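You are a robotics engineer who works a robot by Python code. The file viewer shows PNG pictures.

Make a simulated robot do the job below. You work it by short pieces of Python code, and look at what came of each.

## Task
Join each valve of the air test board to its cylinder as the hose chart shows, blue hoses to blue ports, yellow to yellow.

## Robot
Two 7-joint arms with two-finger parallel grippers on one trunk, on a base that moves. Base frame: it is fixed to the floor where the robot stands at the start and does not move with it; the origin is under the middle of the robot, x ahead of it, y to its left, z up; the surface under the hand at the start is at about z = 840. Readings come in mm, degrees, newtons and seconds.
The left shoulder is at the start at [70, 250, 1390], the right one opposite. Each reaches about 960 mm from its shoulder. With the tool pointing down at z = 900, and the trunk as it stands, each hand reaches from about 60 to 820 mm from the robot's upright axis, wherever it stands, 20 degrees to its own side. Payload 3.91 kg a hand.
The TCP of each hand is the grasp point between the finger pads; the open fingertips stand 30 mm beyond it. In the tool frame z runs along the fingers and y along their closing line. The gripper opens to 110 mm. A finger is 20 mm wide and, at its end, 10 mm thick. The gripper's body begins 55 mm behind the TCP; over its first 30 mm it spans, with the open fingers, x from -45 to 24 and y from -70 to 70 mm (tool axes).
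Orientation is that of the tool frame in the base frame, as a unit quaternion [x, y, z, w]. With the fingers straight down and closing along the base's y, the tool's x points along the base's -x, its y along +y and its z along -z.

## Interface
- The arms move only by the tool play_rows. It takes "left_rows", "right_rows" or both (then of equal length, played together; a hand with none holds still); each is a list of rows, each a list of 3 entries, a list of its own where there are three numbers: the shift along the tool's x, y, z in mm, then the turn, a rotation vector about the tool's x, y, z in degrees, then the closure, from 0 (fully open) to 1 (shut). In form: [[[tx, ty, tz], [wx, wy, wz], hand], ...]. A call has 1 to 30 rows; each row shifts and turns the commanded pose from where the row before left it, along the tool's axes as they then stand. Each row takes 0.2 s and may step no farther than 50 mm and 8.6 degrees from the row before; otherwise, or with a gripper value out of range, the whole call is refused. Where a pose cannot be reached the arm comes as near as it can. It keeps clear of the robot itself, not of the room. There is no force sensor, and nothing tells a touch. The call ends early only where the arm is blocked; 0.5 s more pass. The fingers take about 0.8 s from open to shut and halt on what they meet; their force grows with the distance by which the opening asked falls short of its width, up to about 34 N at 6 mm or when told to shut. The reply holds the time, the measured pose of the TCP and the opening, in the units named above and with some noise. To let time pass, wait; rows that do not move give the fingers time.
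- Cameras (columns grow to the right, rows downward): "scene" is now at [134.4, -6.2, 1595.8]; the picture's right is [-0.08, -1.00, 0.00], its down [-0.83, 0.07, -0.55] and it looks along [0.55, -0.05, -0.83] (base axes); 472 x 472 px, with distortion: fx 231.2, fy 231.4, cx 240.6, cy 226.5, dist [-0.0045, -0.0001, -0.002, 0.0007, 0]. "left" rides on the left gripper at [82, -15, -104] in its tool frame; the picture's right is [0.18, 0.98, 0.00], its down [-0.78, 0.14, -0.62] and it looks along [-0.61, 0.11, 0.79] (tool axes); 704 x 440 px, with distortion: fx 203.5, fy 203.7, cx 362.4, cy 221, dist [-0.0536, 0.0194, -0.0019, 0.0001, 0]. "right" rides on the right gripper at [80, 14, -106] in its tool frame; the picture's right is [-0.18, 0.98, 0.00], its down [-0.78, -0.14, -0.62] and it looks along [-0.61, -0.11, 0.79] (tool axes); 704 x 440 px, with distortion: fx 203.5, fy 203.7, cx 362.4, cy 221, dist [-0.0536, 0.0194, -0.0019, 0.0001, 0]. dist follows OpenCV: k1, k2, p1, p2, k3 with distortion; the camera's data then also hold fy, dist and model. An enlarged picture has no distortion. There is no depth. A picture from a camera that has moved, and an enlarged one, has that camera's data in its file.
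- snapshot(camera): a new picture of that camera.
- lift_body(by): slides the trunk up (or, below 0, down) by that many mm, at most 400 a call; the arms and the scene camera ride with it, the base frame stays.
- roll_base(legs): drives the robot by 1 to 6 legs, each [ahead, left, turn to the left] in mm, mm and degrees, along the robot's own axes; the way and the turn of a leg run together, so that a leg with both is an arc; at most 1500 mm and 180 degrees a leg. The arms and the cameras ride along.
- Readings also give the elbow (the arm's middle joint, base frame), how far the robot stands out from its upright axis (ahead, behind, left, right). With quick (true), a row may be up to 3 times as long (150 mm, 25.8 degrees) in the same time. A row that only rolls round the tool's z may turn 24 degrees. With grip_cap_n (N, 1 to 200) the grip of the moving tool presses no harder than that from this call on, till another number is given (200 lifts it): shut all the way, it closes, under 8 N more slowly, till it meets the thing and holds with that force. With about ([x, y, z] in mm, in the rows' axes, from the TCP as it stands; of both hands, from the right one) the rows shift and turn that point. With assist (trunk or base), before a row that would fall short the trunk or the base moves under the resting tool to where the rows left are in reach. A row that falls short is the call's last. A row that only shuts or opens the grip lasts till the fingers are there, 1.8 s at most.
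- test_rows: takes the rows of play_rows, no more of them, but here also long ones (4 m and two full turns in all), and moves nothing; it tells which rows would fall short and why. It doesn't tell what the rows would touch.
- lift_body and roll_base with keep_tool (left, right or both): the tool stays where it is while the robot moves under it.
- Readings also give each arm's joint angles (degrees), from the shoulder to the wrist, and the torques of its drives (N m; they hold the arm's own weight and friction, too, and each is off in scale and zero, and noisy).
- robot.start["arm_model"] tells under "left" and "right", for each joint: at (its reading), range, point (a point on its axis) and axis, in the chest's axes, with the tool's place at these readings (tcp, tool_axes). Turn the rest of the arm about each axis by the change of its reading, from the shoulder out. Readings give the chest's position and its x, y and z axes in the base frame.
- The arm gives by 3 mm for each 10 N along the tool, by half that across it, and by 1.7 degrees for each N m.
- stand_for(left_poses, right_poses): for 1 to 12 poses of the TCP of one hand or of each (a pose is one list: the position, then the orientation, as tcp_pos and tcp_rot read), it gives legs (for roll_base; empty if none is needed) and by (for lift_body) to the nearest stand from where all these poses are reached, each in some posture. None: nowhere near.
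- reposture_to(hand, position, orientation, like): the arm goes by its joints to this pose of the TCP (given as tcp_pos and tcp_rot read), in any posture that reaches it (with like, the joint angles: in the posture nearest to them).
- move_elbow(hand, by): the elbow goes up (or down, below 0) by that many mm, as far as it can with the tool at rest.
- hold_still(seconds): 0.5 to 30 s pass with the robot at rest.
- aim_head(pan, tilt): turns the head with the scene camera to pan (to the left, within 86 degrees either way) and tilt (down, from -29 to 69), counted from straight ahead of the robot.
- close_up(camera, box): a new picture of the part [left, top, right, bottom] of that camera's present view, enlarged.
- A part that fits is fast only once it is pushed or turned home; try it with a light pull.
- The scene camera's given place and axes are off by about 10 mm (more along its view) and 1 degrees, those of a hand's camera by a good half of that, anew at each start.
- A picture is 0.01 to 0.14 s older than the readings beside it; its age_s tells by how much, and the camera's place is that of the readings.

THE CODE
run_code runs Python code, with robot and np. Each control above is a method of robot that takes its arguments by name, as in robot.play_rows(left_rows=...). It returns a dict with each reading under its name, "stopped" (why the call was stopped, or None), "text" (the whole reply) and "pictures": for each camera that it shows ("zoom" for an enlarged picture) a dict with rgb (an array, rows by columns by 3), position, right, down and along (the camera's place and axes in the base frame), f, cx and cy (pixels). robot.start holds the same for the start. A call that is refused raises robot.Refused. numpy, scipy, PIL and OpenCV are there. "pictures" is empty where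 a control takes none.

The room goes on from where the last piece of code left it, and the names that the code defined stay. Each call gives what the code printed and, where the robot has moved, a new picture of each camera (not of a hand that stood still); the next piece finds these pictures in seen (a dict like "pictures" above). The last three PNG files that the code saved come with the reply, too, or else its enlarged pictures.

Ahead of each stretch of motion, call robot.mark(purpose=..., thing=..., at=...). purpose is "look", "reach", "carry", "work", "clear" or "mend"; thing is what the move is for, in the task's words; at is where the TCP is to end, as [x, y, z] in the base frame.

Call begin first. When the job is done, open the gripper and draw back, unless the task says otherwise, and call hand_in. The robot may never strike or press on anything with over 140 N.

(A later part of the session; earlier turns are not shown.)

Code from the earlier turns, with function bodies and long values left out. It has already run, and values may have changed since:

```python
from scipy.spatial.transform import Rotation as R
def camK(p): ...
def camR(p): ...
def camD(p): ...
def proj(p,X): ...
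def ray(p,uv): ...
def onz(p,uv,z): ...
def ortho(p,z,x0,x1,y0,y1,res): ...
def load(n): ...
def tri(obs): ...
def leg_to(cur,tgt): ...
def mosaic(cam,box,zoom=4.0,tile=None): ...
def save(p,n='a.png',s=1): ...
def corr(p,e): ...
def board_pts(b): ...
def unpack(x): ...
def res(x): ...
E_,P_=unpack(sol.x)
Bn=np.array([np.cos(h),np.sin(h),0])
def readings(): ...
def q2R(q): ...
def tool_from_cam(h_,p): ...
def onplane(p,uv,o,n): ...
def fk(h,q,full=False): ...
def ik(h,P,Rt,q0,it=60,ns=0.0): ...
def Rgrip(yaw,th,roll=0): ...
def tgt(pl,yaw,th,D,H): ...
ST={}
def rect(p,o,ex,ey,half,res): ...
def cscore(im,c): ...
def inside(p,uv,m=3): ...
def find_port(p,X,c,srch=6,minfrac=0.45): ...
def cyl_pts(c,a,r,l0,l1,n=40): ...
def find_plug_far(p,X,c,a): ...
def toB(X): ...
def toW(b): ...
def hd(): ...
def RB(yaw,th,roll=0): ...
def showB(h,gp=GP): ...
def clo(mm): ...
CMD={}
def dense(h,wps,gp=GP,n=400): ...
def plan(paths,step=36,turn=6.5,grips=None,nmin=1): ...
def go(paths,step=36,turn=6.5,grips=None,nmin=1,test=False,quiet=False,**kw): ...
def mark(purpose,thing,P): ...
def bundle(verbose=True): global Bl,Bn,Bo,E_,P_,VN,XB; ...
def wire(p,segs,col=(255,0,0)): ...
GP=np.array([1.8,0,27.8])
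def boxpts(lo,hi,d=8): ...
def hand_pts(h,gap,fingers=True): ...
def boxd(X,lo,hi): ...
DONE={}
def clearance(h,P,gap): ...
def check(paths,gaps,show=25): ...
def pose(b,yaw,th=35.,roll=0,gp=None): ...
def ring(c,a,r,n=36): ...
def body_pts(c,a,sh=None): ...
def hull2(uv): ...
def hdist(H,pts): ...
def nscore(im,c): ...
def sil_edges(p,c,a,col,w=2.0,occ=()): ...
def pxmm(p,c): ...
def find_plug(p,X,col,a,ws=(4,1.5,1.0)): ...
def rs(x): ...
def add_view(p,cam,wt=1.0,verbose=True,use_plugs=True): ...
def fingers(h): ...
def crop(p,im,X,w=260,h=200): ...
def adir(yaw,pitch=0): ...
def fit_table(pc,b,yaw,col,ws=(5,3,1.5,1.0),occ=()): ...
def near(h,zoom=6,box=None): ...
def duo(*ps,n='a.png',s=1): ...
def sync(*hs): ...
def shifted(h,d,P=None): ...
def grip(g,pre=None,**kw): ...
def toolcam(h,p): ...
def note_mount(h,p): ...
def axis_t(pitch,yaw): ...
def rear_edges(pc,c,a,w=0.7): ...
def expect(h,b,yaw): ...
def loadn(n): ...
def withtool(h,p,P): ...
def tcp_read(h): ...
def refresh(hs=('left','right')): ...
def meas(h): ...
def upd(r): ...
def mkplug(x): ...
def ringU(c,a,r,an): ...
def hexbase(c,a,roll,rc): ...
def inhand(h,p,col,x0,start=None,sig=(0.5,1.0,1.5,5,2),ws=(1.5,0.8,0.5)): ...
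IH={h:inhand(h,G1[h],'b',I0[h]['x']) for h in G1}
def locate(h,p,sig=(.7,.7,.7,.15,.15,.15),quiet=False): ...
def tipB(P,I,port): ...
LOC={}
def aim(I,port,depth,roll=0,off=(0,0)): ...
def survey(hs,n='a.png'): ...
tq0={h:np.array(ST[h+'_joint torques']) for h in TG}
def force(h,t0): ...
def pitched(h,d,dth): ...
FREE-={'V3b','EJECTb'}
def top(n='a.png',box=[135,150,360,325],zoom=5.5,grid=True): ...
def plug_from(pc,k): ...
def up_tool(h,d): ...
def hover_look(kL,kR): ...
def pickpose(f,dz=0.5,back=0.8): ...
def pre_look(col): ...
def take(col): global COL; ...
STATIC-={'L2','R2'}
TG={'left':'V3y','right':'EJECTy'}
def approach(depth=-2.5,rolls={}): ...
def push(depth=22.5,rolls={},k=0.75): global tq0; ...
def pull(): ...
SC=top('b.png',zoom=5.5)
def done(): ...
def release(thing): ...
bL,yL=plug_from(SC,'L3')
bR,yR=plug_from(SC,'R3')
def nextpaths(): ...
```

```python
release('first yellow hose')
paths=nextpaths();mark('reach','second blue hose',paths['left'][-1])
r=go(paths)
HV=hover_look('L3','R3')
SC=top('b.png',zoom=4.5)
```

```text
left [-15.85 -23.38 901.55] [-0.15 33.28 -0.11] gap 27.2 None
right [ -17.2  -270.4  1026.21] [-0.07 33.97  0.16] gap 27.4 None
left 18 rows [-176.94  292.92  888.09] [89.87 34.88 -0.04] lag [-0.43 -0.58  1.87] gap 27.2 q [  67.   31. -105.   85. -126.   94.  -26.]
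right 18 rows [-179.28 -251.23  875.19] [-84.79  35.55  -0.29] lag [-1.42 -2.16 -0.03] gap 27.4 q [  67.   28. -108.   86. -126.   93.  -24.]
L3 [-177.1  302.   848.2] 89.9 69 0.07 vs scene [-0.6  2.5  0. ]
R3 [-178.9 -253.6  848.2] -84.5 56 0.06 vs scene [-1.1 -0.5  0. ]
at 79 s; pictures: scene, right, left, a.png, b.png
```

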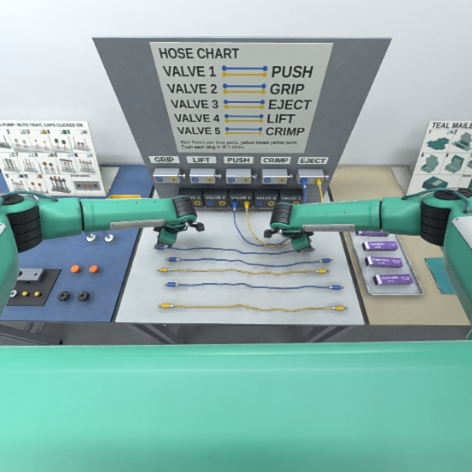

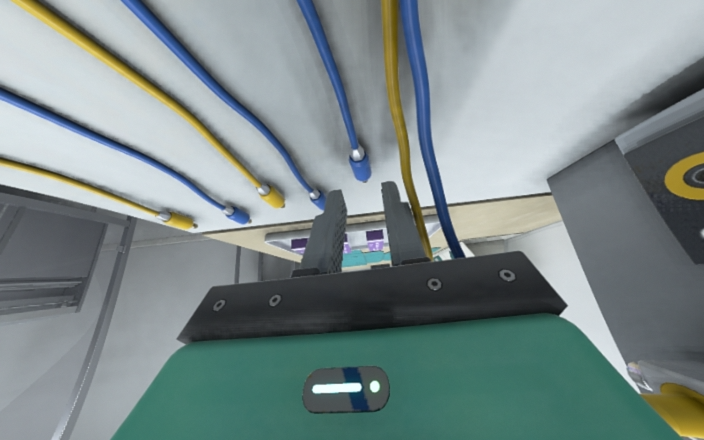

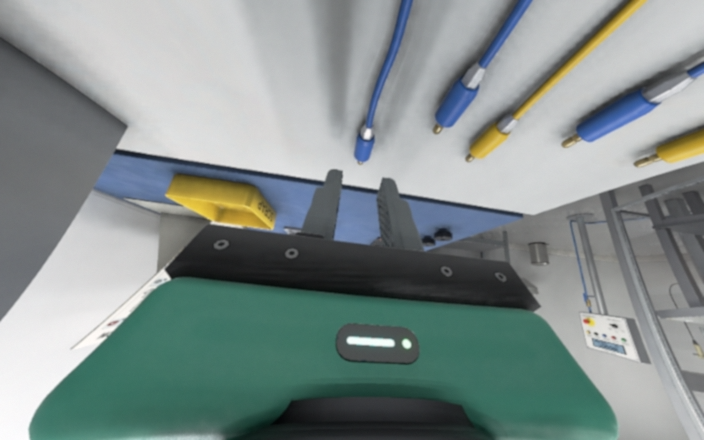

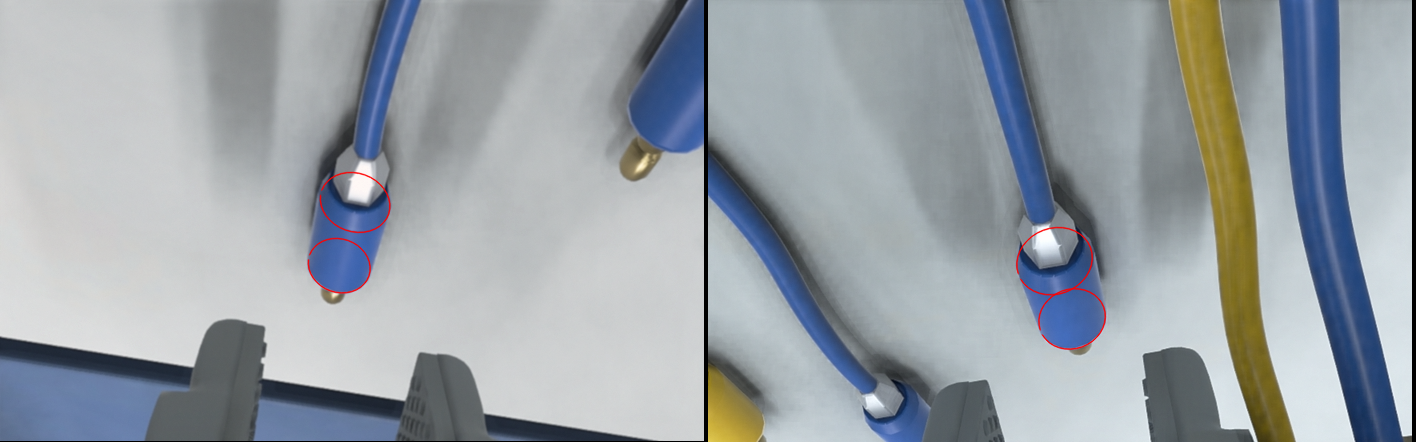

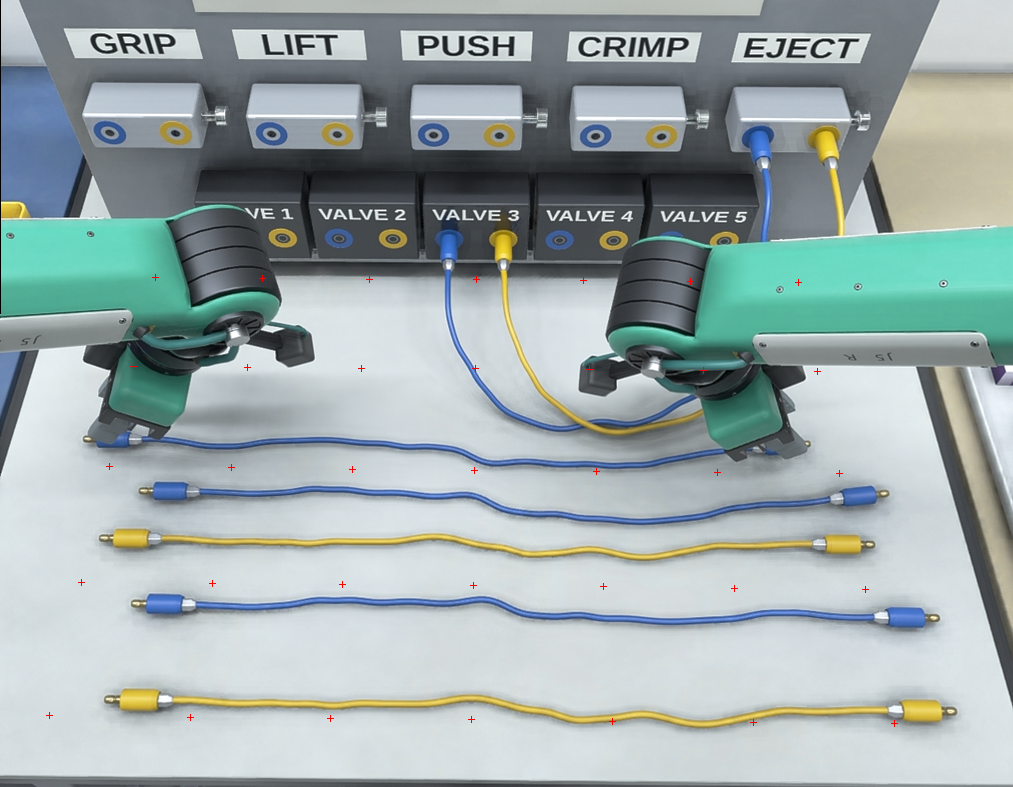

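```python
def descend(thing,col):
    global HV
    for h,b in(('left',bL),('right',bR)):
        if h not in HV: continue
        p,Rt=CMD[h];m,Rm=meas(h);c=0.25*(p+Rt@GP)+0.75*(m+Rm@GP);Rn=R.from_matrix([Rt,Rm]).mean(weights=[.3,.7]).as_matrix();CMD[h]=(c-Rn@GP,Rn)
        f=HV[h];HV[h]=(0.6*f[0]+0.4*b,f[1])
    paths={h:[pickpose(HV[h],back=1.0)] for h in HV}
    mark('reach',thing,list(paths.values())[0][-1]);r=go(paths,step=13);pre_look(col)
descend('second blue hose','b')
```

```text
left 5 rows [-177.14  298.53  846.72] [89.86 34.8   0.02] lag [-0.3  -1.45 -2.  ] gap 27.2 q [  64.   30. -106.   80. -128.   90.  -27.]
right 5 rows [-178.   -253.1   848.08] [-84.7   34.99  -0.18] lag [ 0.6  -0.71 -0.64] gap 27.4 q [  65.   27. -108.   82. -128.   90.  -24.]
left plug now [-176.6  298.6  848.2] 90.5 38 expect in hand (hover fit) [2.45 0.   1.51 0.   0.  ] (this fit) [0.1 0.  1.5 0.  0. ]
right plug now [-177.7 -252.1  848.2] -85.2 42 expect in hand (hover fit) [0.24 0.   0.14 0.   0.  ] (this fit) [-1.02  0.    0.14  0.    0.  ]
at 81 s; pictures: scene, right, left, a.png
```

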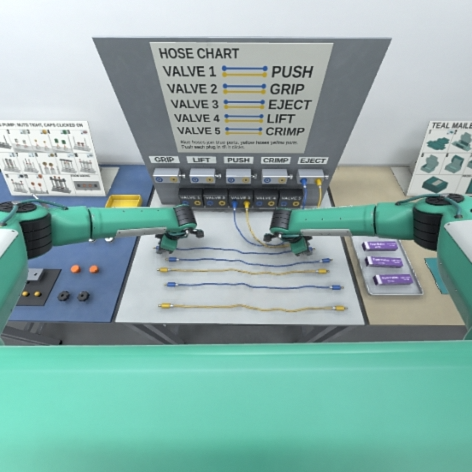

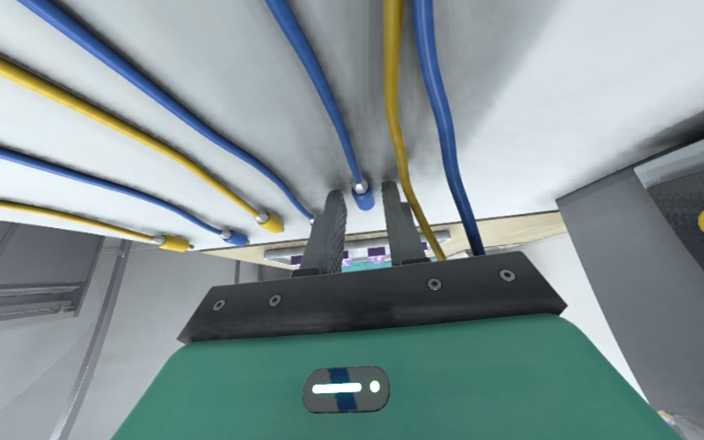

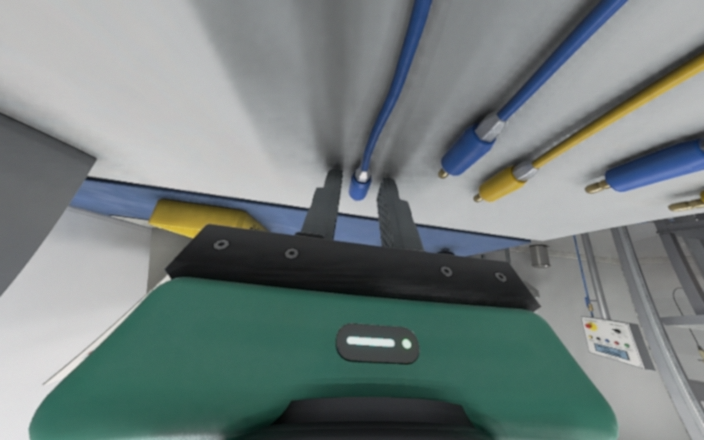

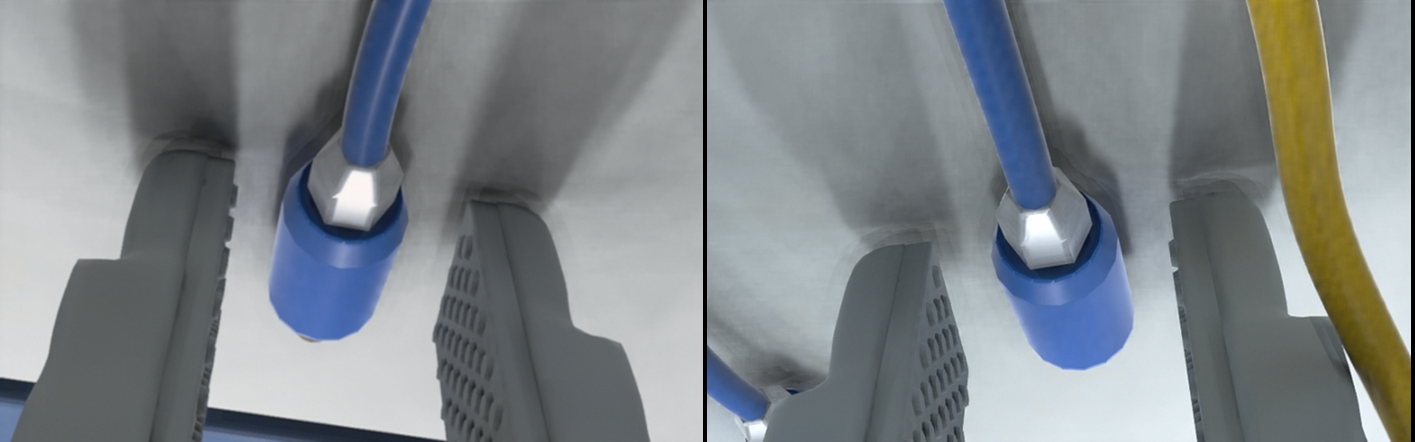

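```python
take('b');STATIC-={'L3','R3','R4'}
TG={'left':'V1b','right':'PUSHb'}
bL,yL=HV['left'][:2];bR,yR=HV['right'][:2]
tL,tR=toB(P_[TG['left']]),toB(P_[TG['right']])
paths={'left':[pose(bL+[-2,-6,26],yL-6),pose([-150,262,925],46),pose(tL+[-80,6,10],6),aim(IH['left'],TG['left'],-14)],
       'right':[pose(bR+[-12,8,34],yR+3),pose([-190,-140,985],-48),pose(tR+[-92,-16,3],-7),aim(IH['right'],TG['right'],-14)]}
check(paths,{'left':14,'right':14});go(paths,test=True)
def span(paths):
    rows,seq=plan(paths,30,6);a,b=[seq[h][0]+seq[h][1]@GP for h in('left','right')];print('plug distance',np.linalg.norm(a-b,axis=1).round())
span(paths)
```

```text
left [-177.05  298.68  846.8 ] [89.87 34.79  0.07] gap 13.3 None
right [-178.85 -253.37  850.17] [-84.54  35.01   0.08] gap 13.1 None
left in hand [1.41 0.45 0.91 1.81 0.29] hex [33.09  5.08] n 27 43 res 0.19 tip side/up [0.58 1.71]
right in hand [ 0.69 -0.52 -0.48  0.79 -0.5 ] hex [29.2   5.06] n 26 43 res 0.15 tip side/up [-0.75 -0.13]
clear {('left', 'table'): (1.2, 0.0), ('right', 'table'): (1.2, 0.0)} hands 78
left 16 every row is in reach
right 16 every row is in reach
plug distance [552. 550. 541. 523. 502. 480. 458. 436. 413. 390. 364. 339. 313. 288. 265. 245. 231. 225. 224.]
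at 81 s; pictures: scene, right, left, a.png
```

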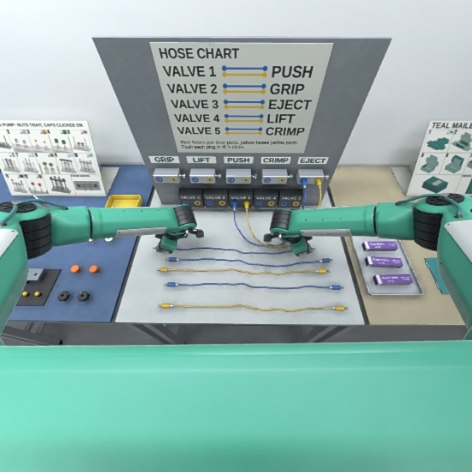

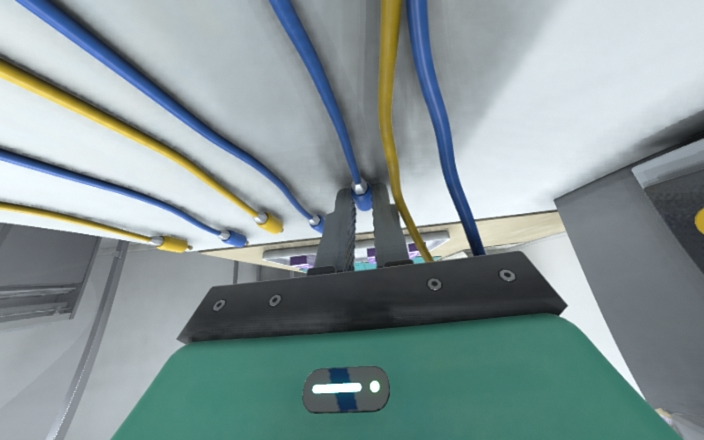

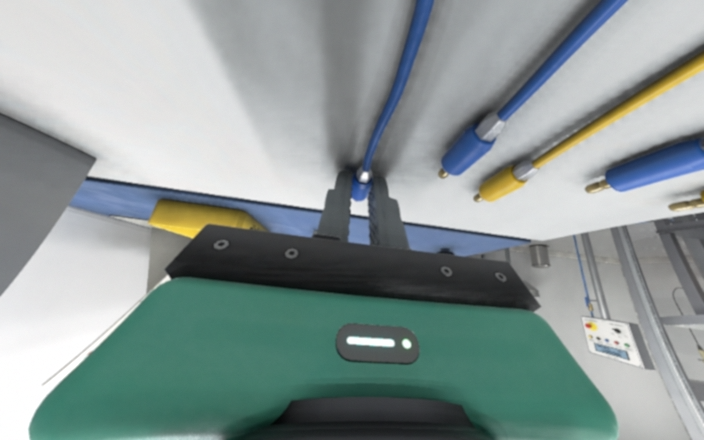

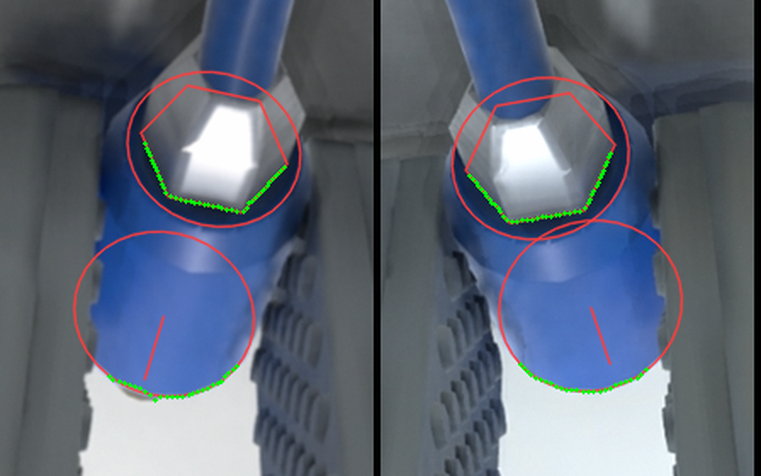

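```python
mark('carry','second blue hose to VALVE 1 and PUSH',paths['left'][-1])
r=go(paths,step=30,turn=6)
BOX={'left':[40,110,520,250],'right':[150,40,620,250]}
survey(TG)
SC=top('b.png',zoom=4.5)
```

```text
left 18 rows [-41.41 221.64 896.25] [-0.11 33.68 -0.07] lag [-0.48  2.12 -3.04] gap 13.3 q [  80.   32. -123.   85. -143.   41.  -90.]
right 18 rows [ -38.41   35.88 1027.23] [ 0.55 34.71  0.08] lag [1.86 1.35 1.56] gap 12.5 q [  85.   10. -111.   83. -131.   64.  -88.]
left in hand [1.38 0.43 0.94 2.5  0.25] hex [-26.71   5.05] n 27 43 res 0.17 tip side/up [0.54 2.05]
left ports V1b V1y V2b V2y corr [-0.7   0.81 -0.41 -0.09 -0.13  0.01] rms 0.25
   V1b tip [-14.25   1.25  -1.79] yaw/pitch [0.06 1.25] | cmd tip [-14.04  -0.04   0.34]
right in hand [ 0.78 -0.4  -0.53  0.98 -0.23] hex [29.76  5.02] n 23 43 res 0.19 tip side/up [-0.5 -0.1]
right ports CRIMPb CRIMPy GRIPy LIFTb LIFTy PUSHy V1b V1y V2b V2y V4b V4y V5b V5y corr [-0.83 -0.72 -0.21 -0.04  0.    0.07] rms 0.16
   PUSHb tip [-12.17   0.39   0.72] yaw/pitch [0.25 0.72] | cmd tip [-13.92   0.24   0.03]
at 87 s; pictures: scene, right, left, a.png, b.png
```

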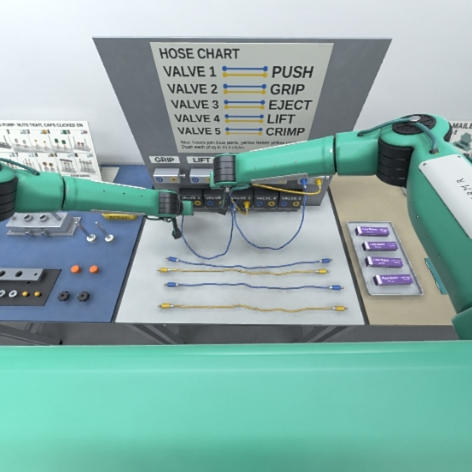

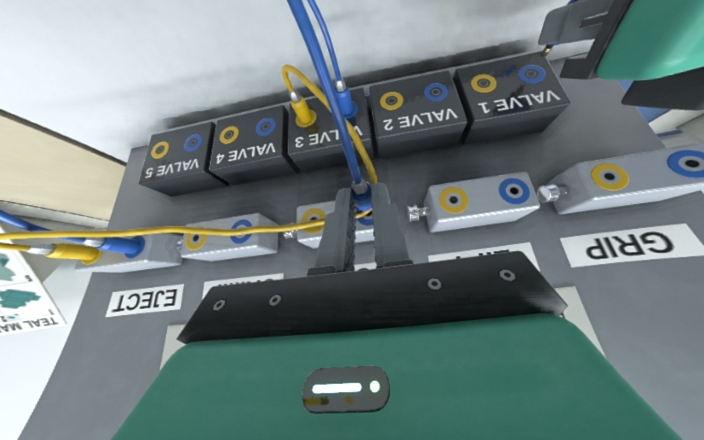

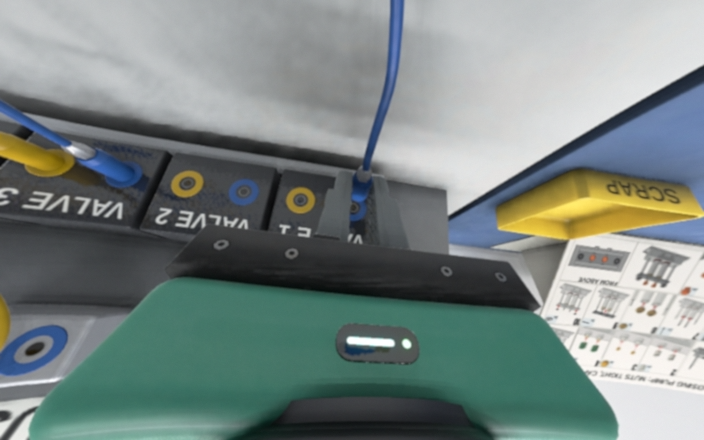

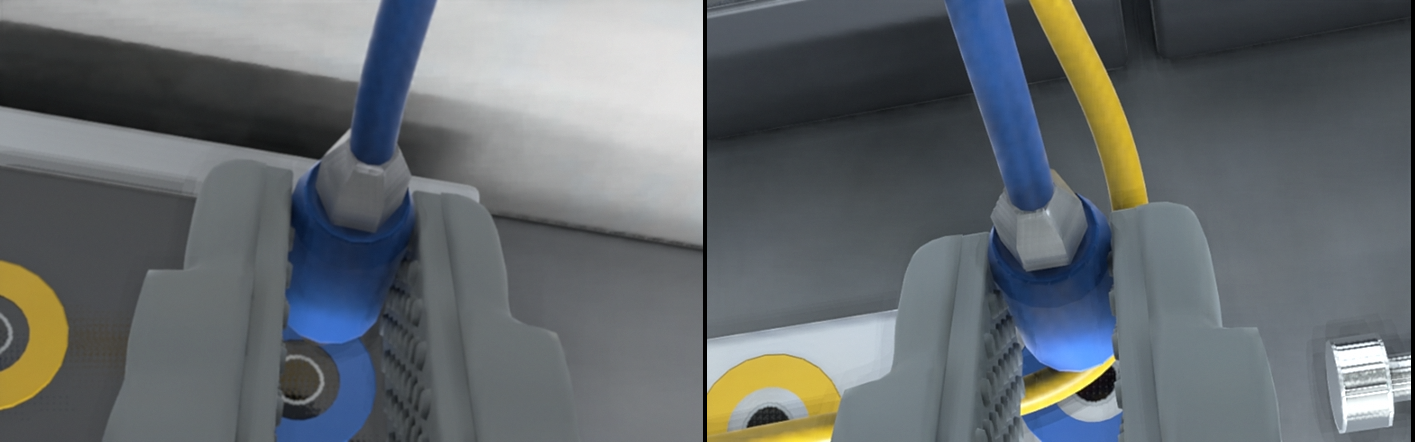

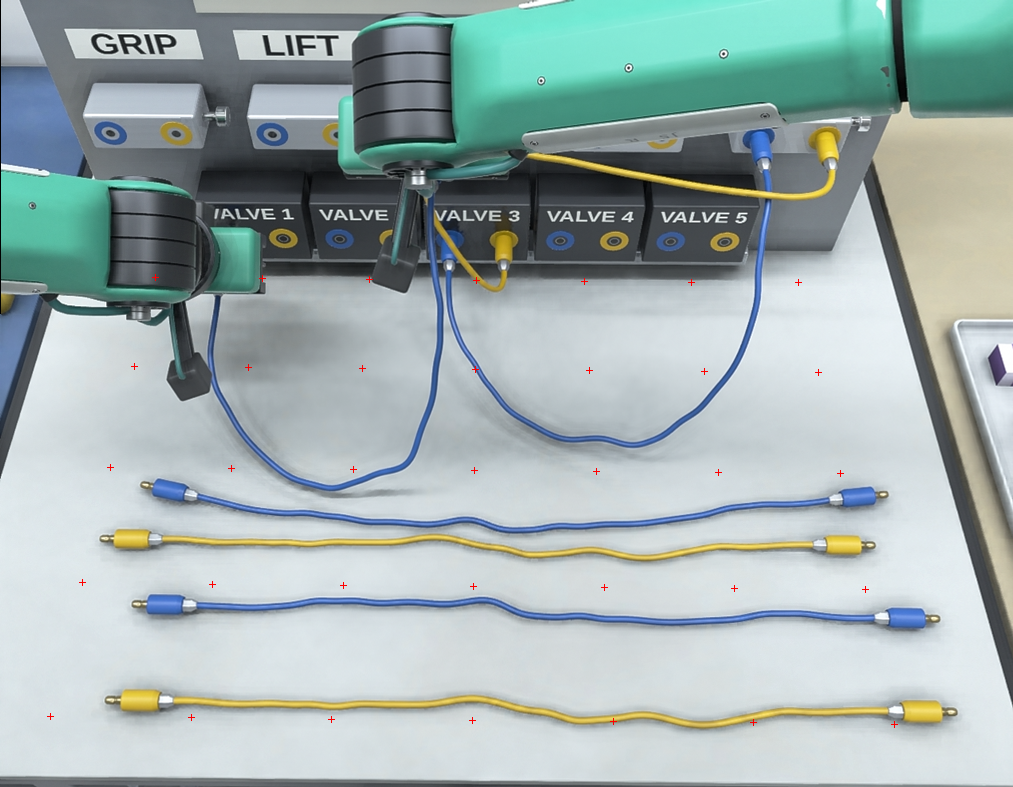

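```python
save(mosaic('right',[230,50,450,260],4),'a.png')
save(mosaic('left',[0,110,180,440],2.5),'b.png')
save(mosaic('right',[0,170,250,290],4),'c.png')
print(force('right',tq0['right']))
```

```text
[0.49 0.63 2.83]
at 87 s; pictures: a.png, b.png, c.png
```

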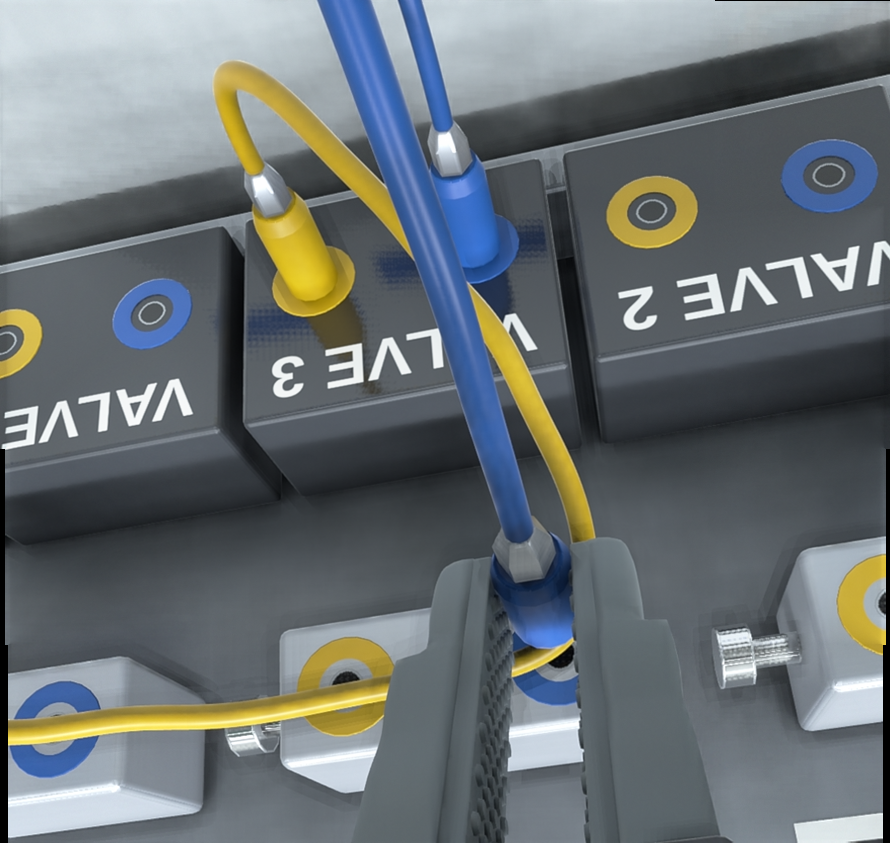

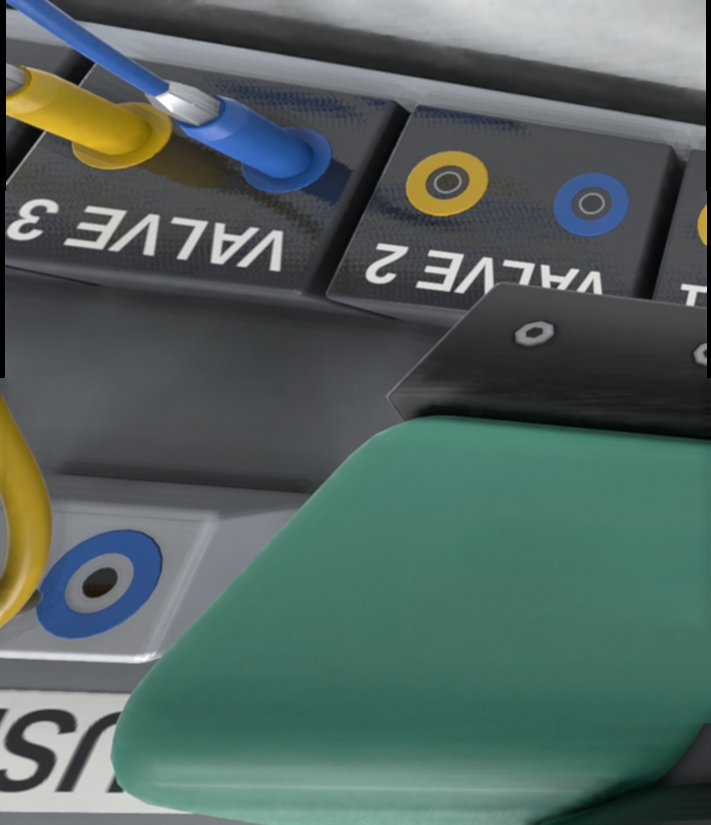

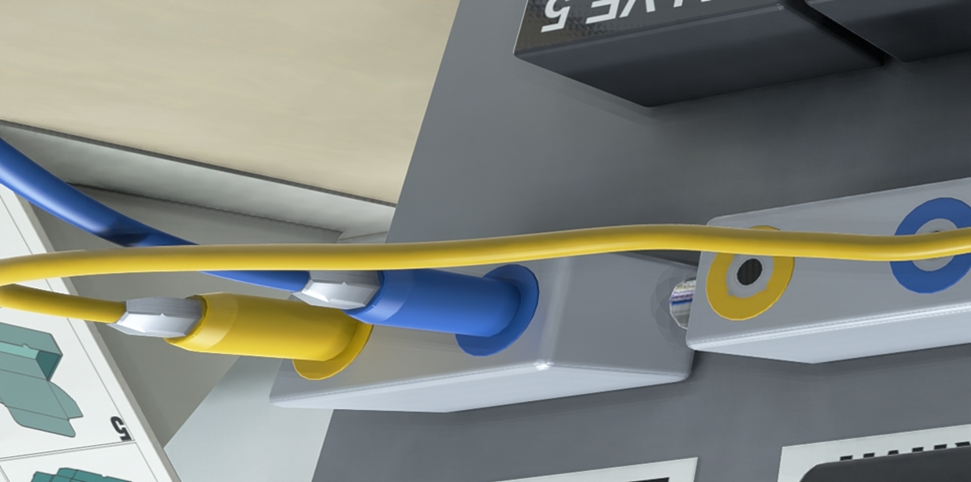

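```python
CMD['right']=LOC['right']
paths={'right':[pose([-62,26,1018],-8,22),pose([-100,12,1010],-24,0)]}
check(paths,{'right':14},show=60);go(paths,test=True)
mark('mend','yellow hose caught on the blue plug',paths['right'][-1])
r=go(paths,step=25,turn=7)
SC=top('b.png',zoom=4.5)
```

```text
clear {('right', 'cyl'): (27.4, 0.0)} hands 84
right 9 every row is in reach
right 8 rows [ -99.47   12.39 1010.52] [-23.81  -0.09  -0.14] lag [0.53 0.39 0.52] gap 13.2 q [ 80.  12. -99.  74. -96.  76. -91.]
at 89 s; pictures: scene, right, b.png
```

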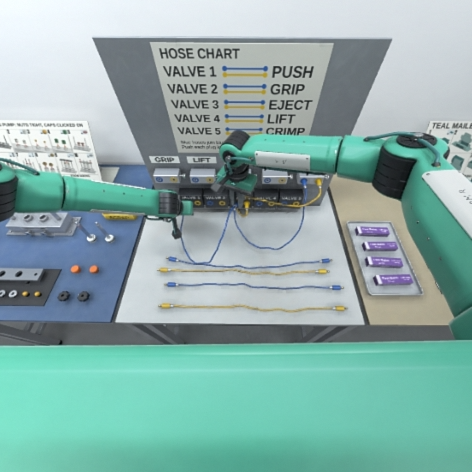

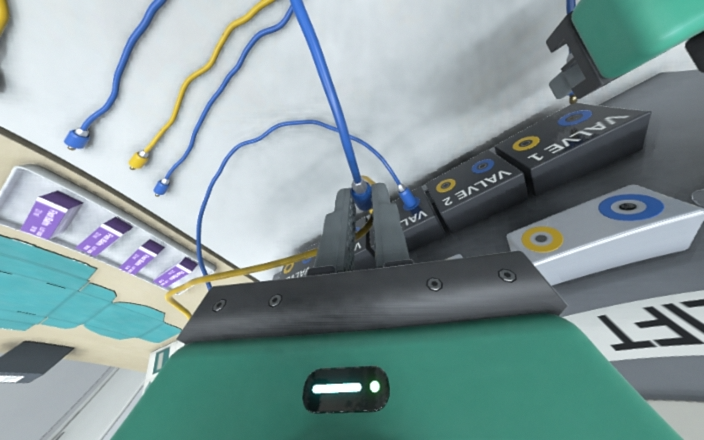

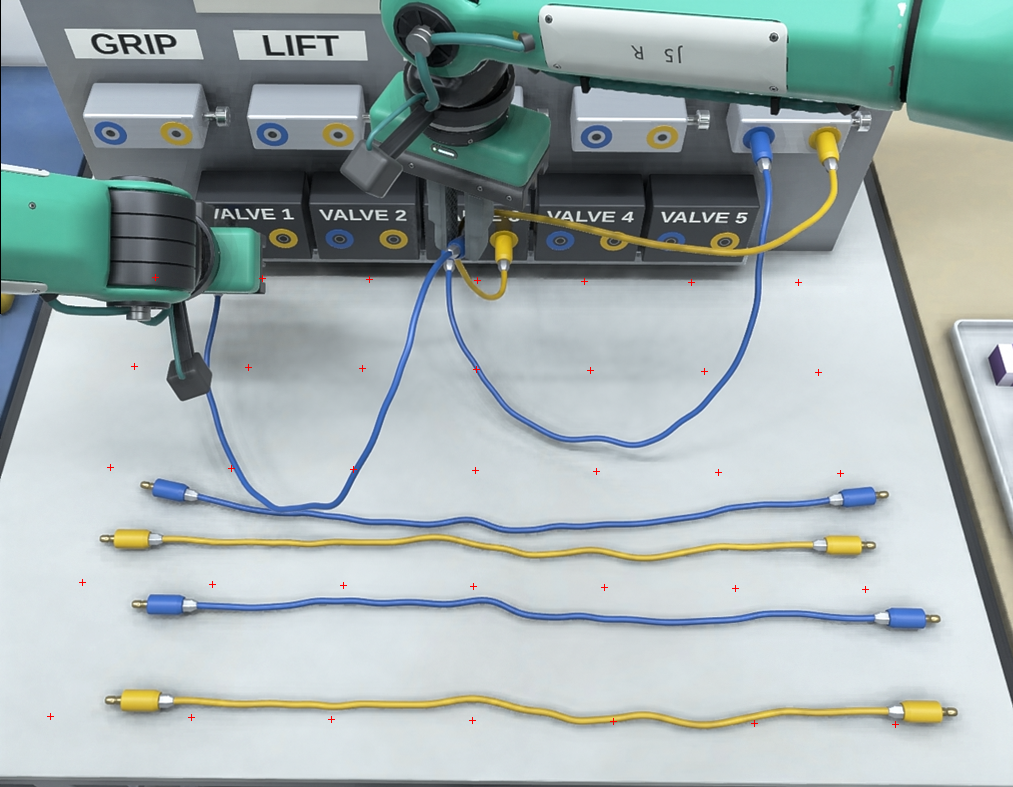

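```python
Z1=near('right',box=[305,170,422,270]);save(Z1,'a.png')
Z2=mosaic('scene',[205,175,283,235],6);save(Z2,'b.png',2)
```

```text
at 89 s; pictures: a.png, b.png
```

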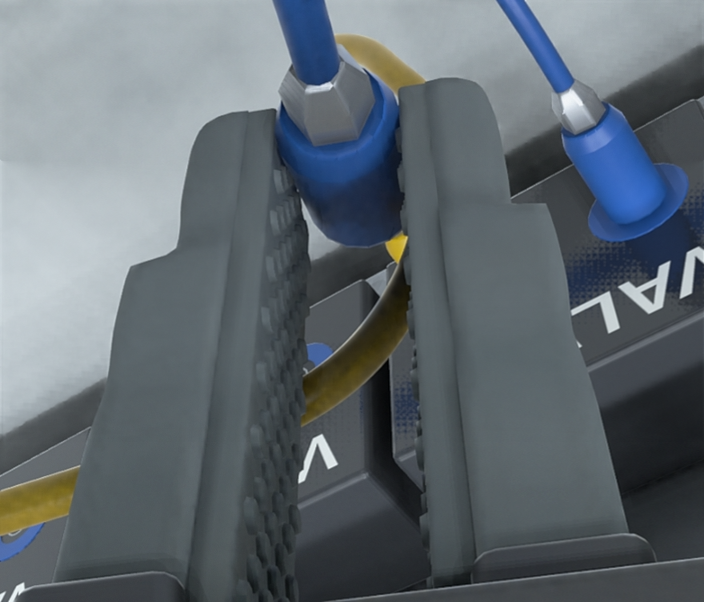

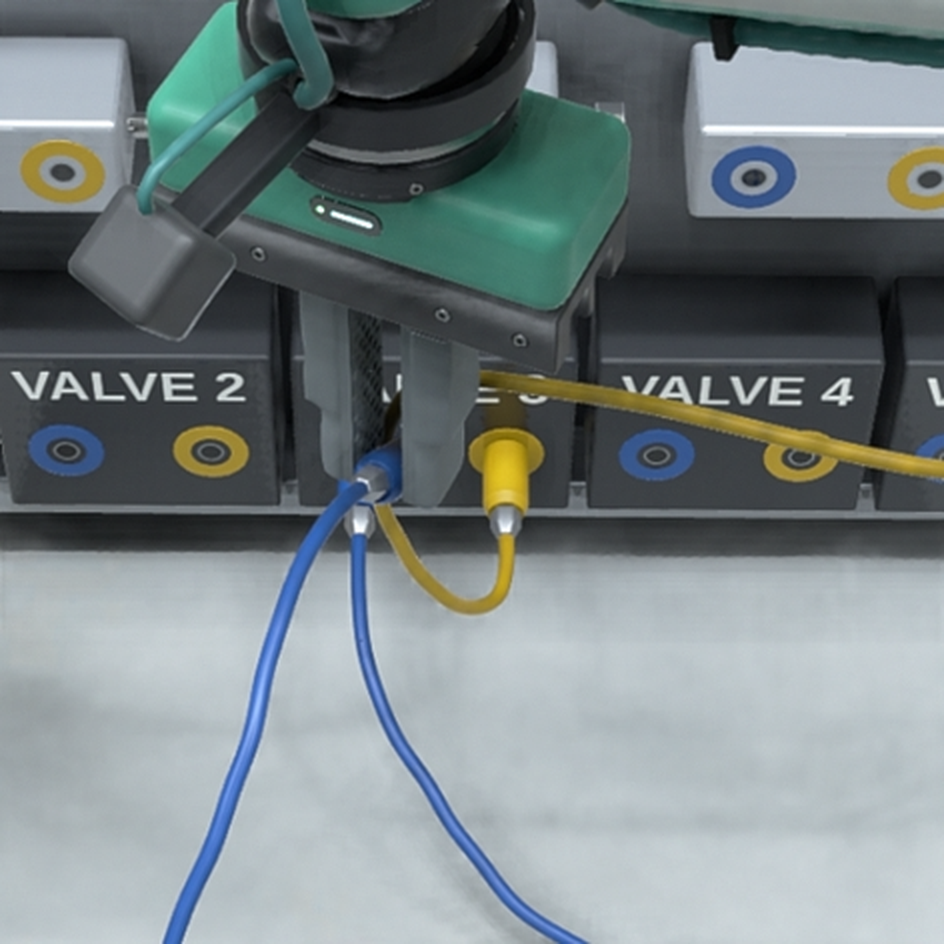

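```python
paths={'right':[pose([-135,12,1018],-22,-8),pose([-168,14,1040],-18,-12)]}
check(paths,{'right':14},show=80);go(paths,test=True)
mark('mend','yellow hose caught on the blue plug',paths['right'][-1])
r=go(paths,step=20,turn=6)
SC=top('b.png',zoom=4.5)
```

```text
clear {('right', 'cyl'): (61.8, 0.0), ('right', 'board'): (72.7, 0.0)} hands 85
right 4 every row is in reach
right 6 rows [-169.04   14.88 1038.85] [-17.95 -11.9   -0.16] lag [-1.04  0.88 -1.15] gap 13.2 q [ 80.  16. -95.  82. -87.  82. -95.]
at 91 s; pictures: scene, right, b.png
```

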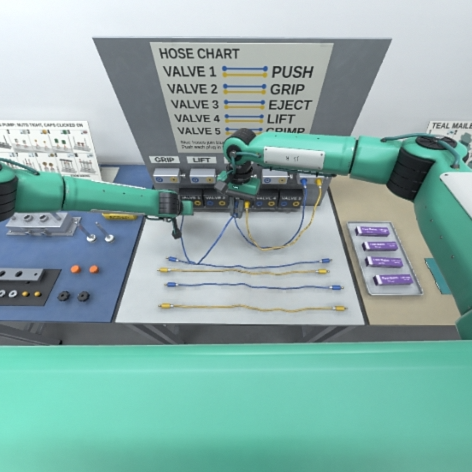

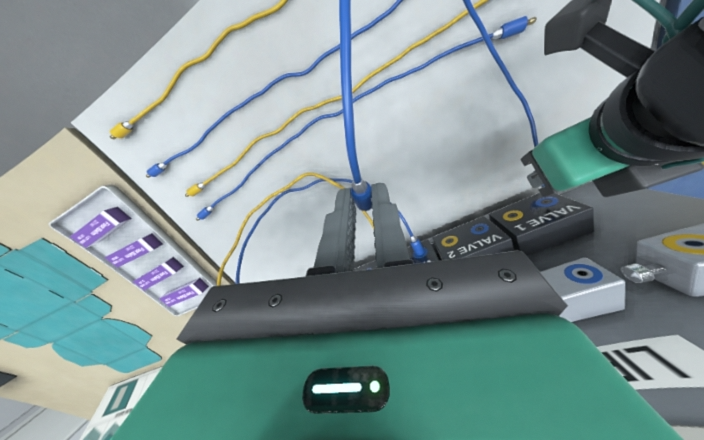

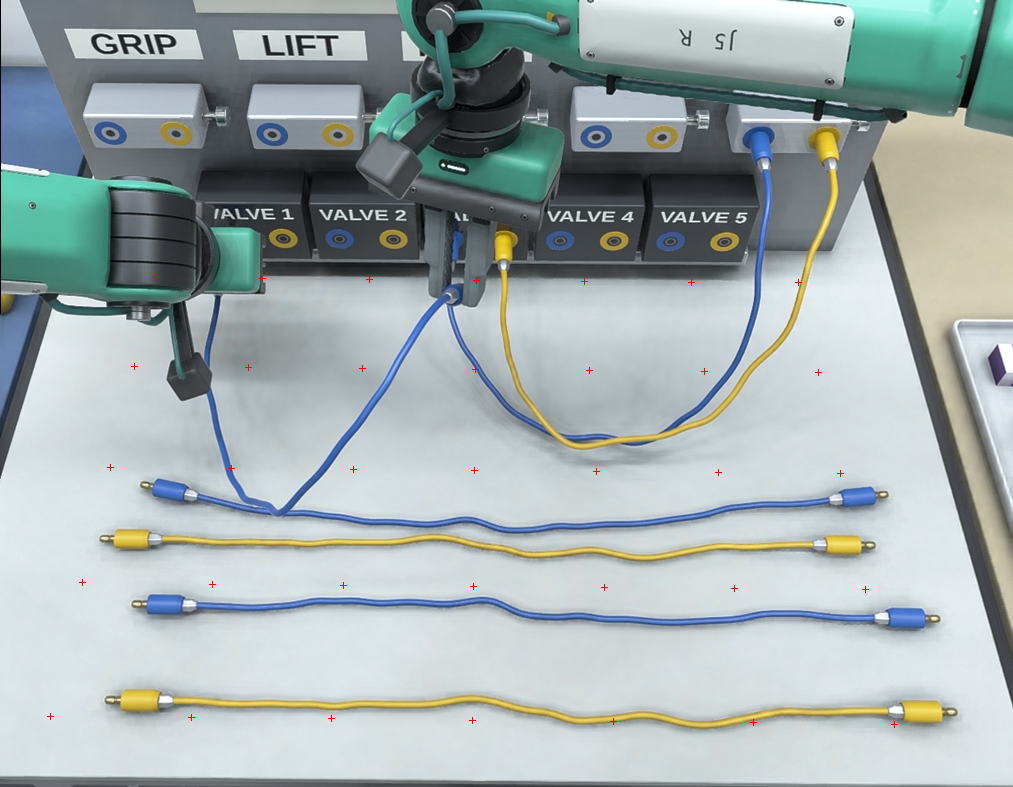

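```python
paths={'right':[pose([-95,28,1030],-6,22),aim(IH['right'],'PUSHb',-13)]}
check(paths,{'right':14})
mark('carry','second blue hose to PUSH',paths['right'][-1])
r=go(paths,step=30,turn=7)
survey(TG)
```

```text
clear {} hands 81
right 9 rows [ -39.17   34.9  1026.12] [ 0.33 34.66  0.08] lag [0.18 0.49 0.39] gap 13.2 q [  84.   10. -110.   84. -131.   65.  -89.]
left in hand [1.34 0.43 0.95 2.57 0.26] hex [33.27  5.05] n 27 43 res 0.2 tip side/up [0.54 2.09]
left ports V1b V1y V2b V2y corr [-0.65  0.81 -0.4  -0.09 -0.12  0.01] rms 0.27
   V1b tip [-14.47   1.38  -1.63] yaw/pitch [0.08 1.34] | cmd tip [-14.08  -0.04   0.38]
right in hand [ 0.83 -0.34 -0.62  1.49 -0.2 ] hex [29.75  5.02] n 27 43 res 0.24 tip side/up [-0.43  0.04]
right ports CRIMPb CRIMPy GRIPy LIFTb LIFTy PUSHb PUSHy V1b V1y V2b V2y V4b V4y V5b V5y corr [-0.91 -0.56 -0.83  0.04 -0.01 -0.01] rms 0.16
   PUSHb tip [-13.9   -0.14   0.06] yaw/pitch [0.12 1.11] | cmd tip [-12.95   0.08   0.14]
at 93 s; pictures: scene, right, a.png
```

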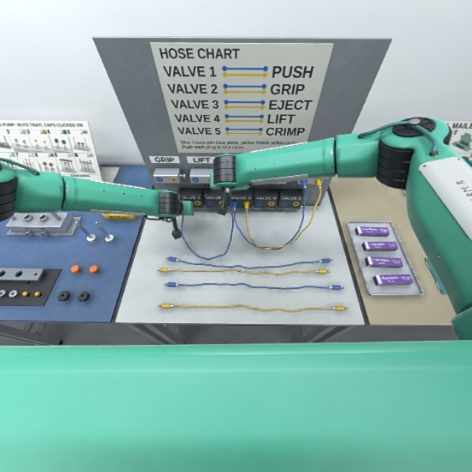

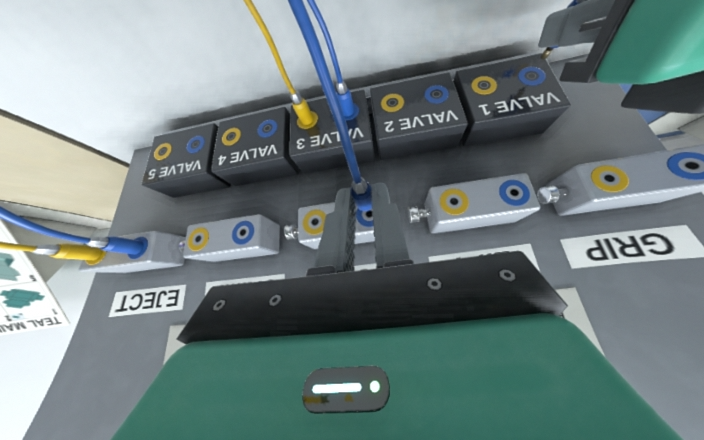

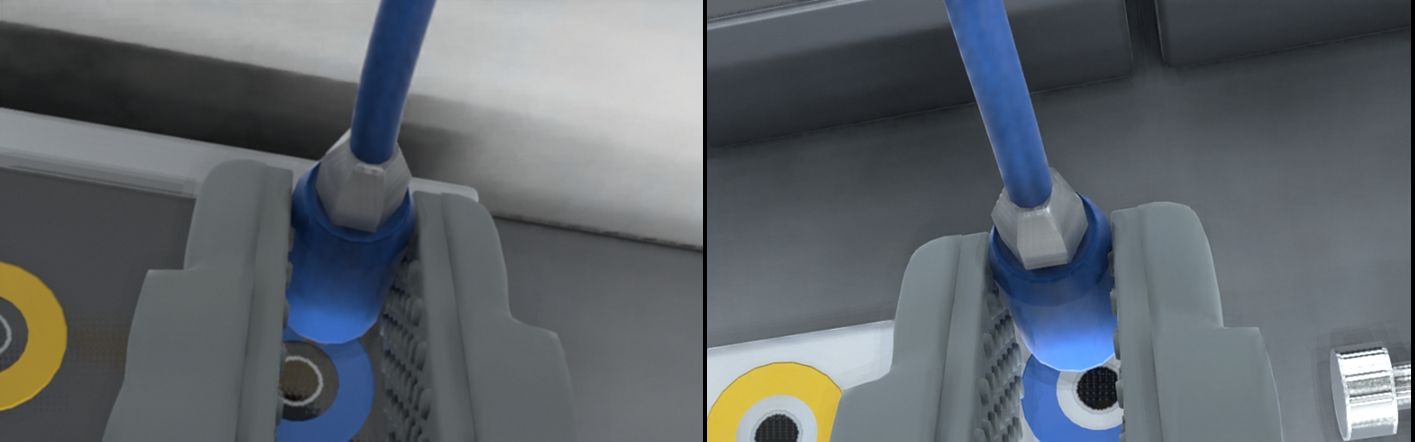

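```python
def aimed(tol=1.2): return all(np.linalg.norm(tipB(LOC[h],IH[h],TG[h])[0][1:])<tol for h in TG)
def seated(): return all(tipB(LOC[h],IH[h],TG[h])[0][0]>12.3 for h in TG)
approach()
if aimed():
    push()
    if seated(): pull();print('held',seated())
SC=top('b.png',zoom=5.5)
```

```text
left 4 rows [-29.22 219.55 900.82] [-0.18 33.19 -0.2 ] lag [0.15 0.01 1.55] gap 13.3 q [  80.   30. -123.   82. -140.   40.  -92.]
right 4 rows [ -27.65   35.28 1026.68] [ 0.21 34.6  -0.01] lag [1.24 0.94 0.86] gap 13.2 q [  84.   10. -110.   81. -130.   64.  -91.]
left in hand [1.29 0.39 0.99 2.7  0.14] hex [-26.41   5.05] n 27 43 res 0.26 tip side/up [0.45 2.19]
left ports V1y V2b V2y corr [-0.2  -0.99  0.88  0.06  0.07  0.05] rms 0.23
   V1b tip [-1.93 -0.11  0.42] yaw/pitch [-0.    0.85] | cmd tip [-2.54 -0.09  0.1 ]
right in hand [ 0.86 -0.33 -0.62  1.59 -0.15] hex [29.7   5.02] n 27 43 res 0.2 tip side/up [-0.4   0.09]
right ports CRIMPb CRIMPy GRIPy LIFTb LIFTy PUSHy V1b V1y V2b V2y V4b V4y V5b V5y corr [-1.42 -0.73  0.03  0.06  0.06  0.03] rms 0.13
   PUSHb tip [-1.71  0.05  0.16] yaw/pitch [0.12 1.15] | cmd tip [-2.47  0.03  0.05]
left 9 rows [-12.66 219.85 899.65] [ 0.09 32.55  0.23] lag [-8.33  0.27  0.33] gap 13.3 q [  80.   28. -124.   77. -134.   38.  -97.]
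right 9 rows [ -12.18   34.06 1026.62] [-0.01 34.14 -0.21] lag [-8.25 -0.29  0.7 ] gap 13.2 q [  84.    8. -109.   76. -128.   62.  -94.]
left force [15.6 -1.9 -4.1]
right force [19.4  4.  -1.9]
left in hand [1.22 0.45 0.81 3.2  0.31] hex [-26.34   5.06] n 27 43 res 0.23 tip side/up [0.59 2.23]
left ports V1y V2b V2y corr [-0.21 -0.31  0.51  0.02  0.04  0.04] rms 0.16
   V1b tip [14.46  0.44 -0.19] yaw/pitch [0.42 0.72] | cmd tip [22.39  0.14  0.56]
right in hand [ 0.9  -0.39 -0.82  1.73 -0.23] hex [29.32  5.03] n 26 43 res 0.2 tip side/up [-0.5  -0.05]
right ports CRIMPb CRIMPy LIFTb LIFTy PUSHy V1y V2b V2y V4b V4y V5b corr [ 0.08 -0.65 -0.7   0.07  0.04  0.02] rms 0.1
   PUSHb tip [13.38 -0.05  0.16] yaw/pitch [-0.2   0.82] | cmd tip [22.54 -0.1   0.38]
left 4 rows [-11.39 219.91 898.7 ] [-0.19 33.01  0.24] lag [ 4.87  0.33 -0.63] gap 13.3 q [  80.   29. -123.   79. -137.   39.  -95.]
right 4 rows [ -13.22   35.27 1026.81] [-0.01 34.14  0.21] lag [3.87 0.93 0.89] gap 13.2 q [  84.    9. -109.   78. -129.   63.  -93.]
left force [-3.9 -0.7 -0.2]
right force [-7.3 -1.6  0.2]
left in hand [1.19 0.45 0.81 3.45 0.4 ] hex [33.81  5.05] n 27 43 res 0.21 tip side/up [0.62 2.34]
left ports V1y V2b V2y corr [ 0.   -0.11 -0.38  0.02 -0.05  0.07] rms 0.13
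   V1b tip [14.92  0.28 -0.34] yaw/pitch [0.13 1.45] | cmd tip [10.46  0.18  0.12]
right in hand [ 0.94 -0.36 -0.83  1.82 -0.23] hex [29.35  5.03] n 27 43 res 0.17 tip side/up [-0.47 -0.02]
right ports CRIMPb CRIMPy LIFTb LIFTy PUSHy V1y V2b V2y V4b V4y V5b corr [-1.01 -0.52  0.41  0.    0.04 -0.02] rms 0.12
   PUSHb tip [13.38 -0.06  0.22] yaw/pitch [-0.2   0.96] | cmd tip [ 9.41 -0.07 -0.16]
held True
at 98 s; pictures: scene, right, left, a.png, b.png
```

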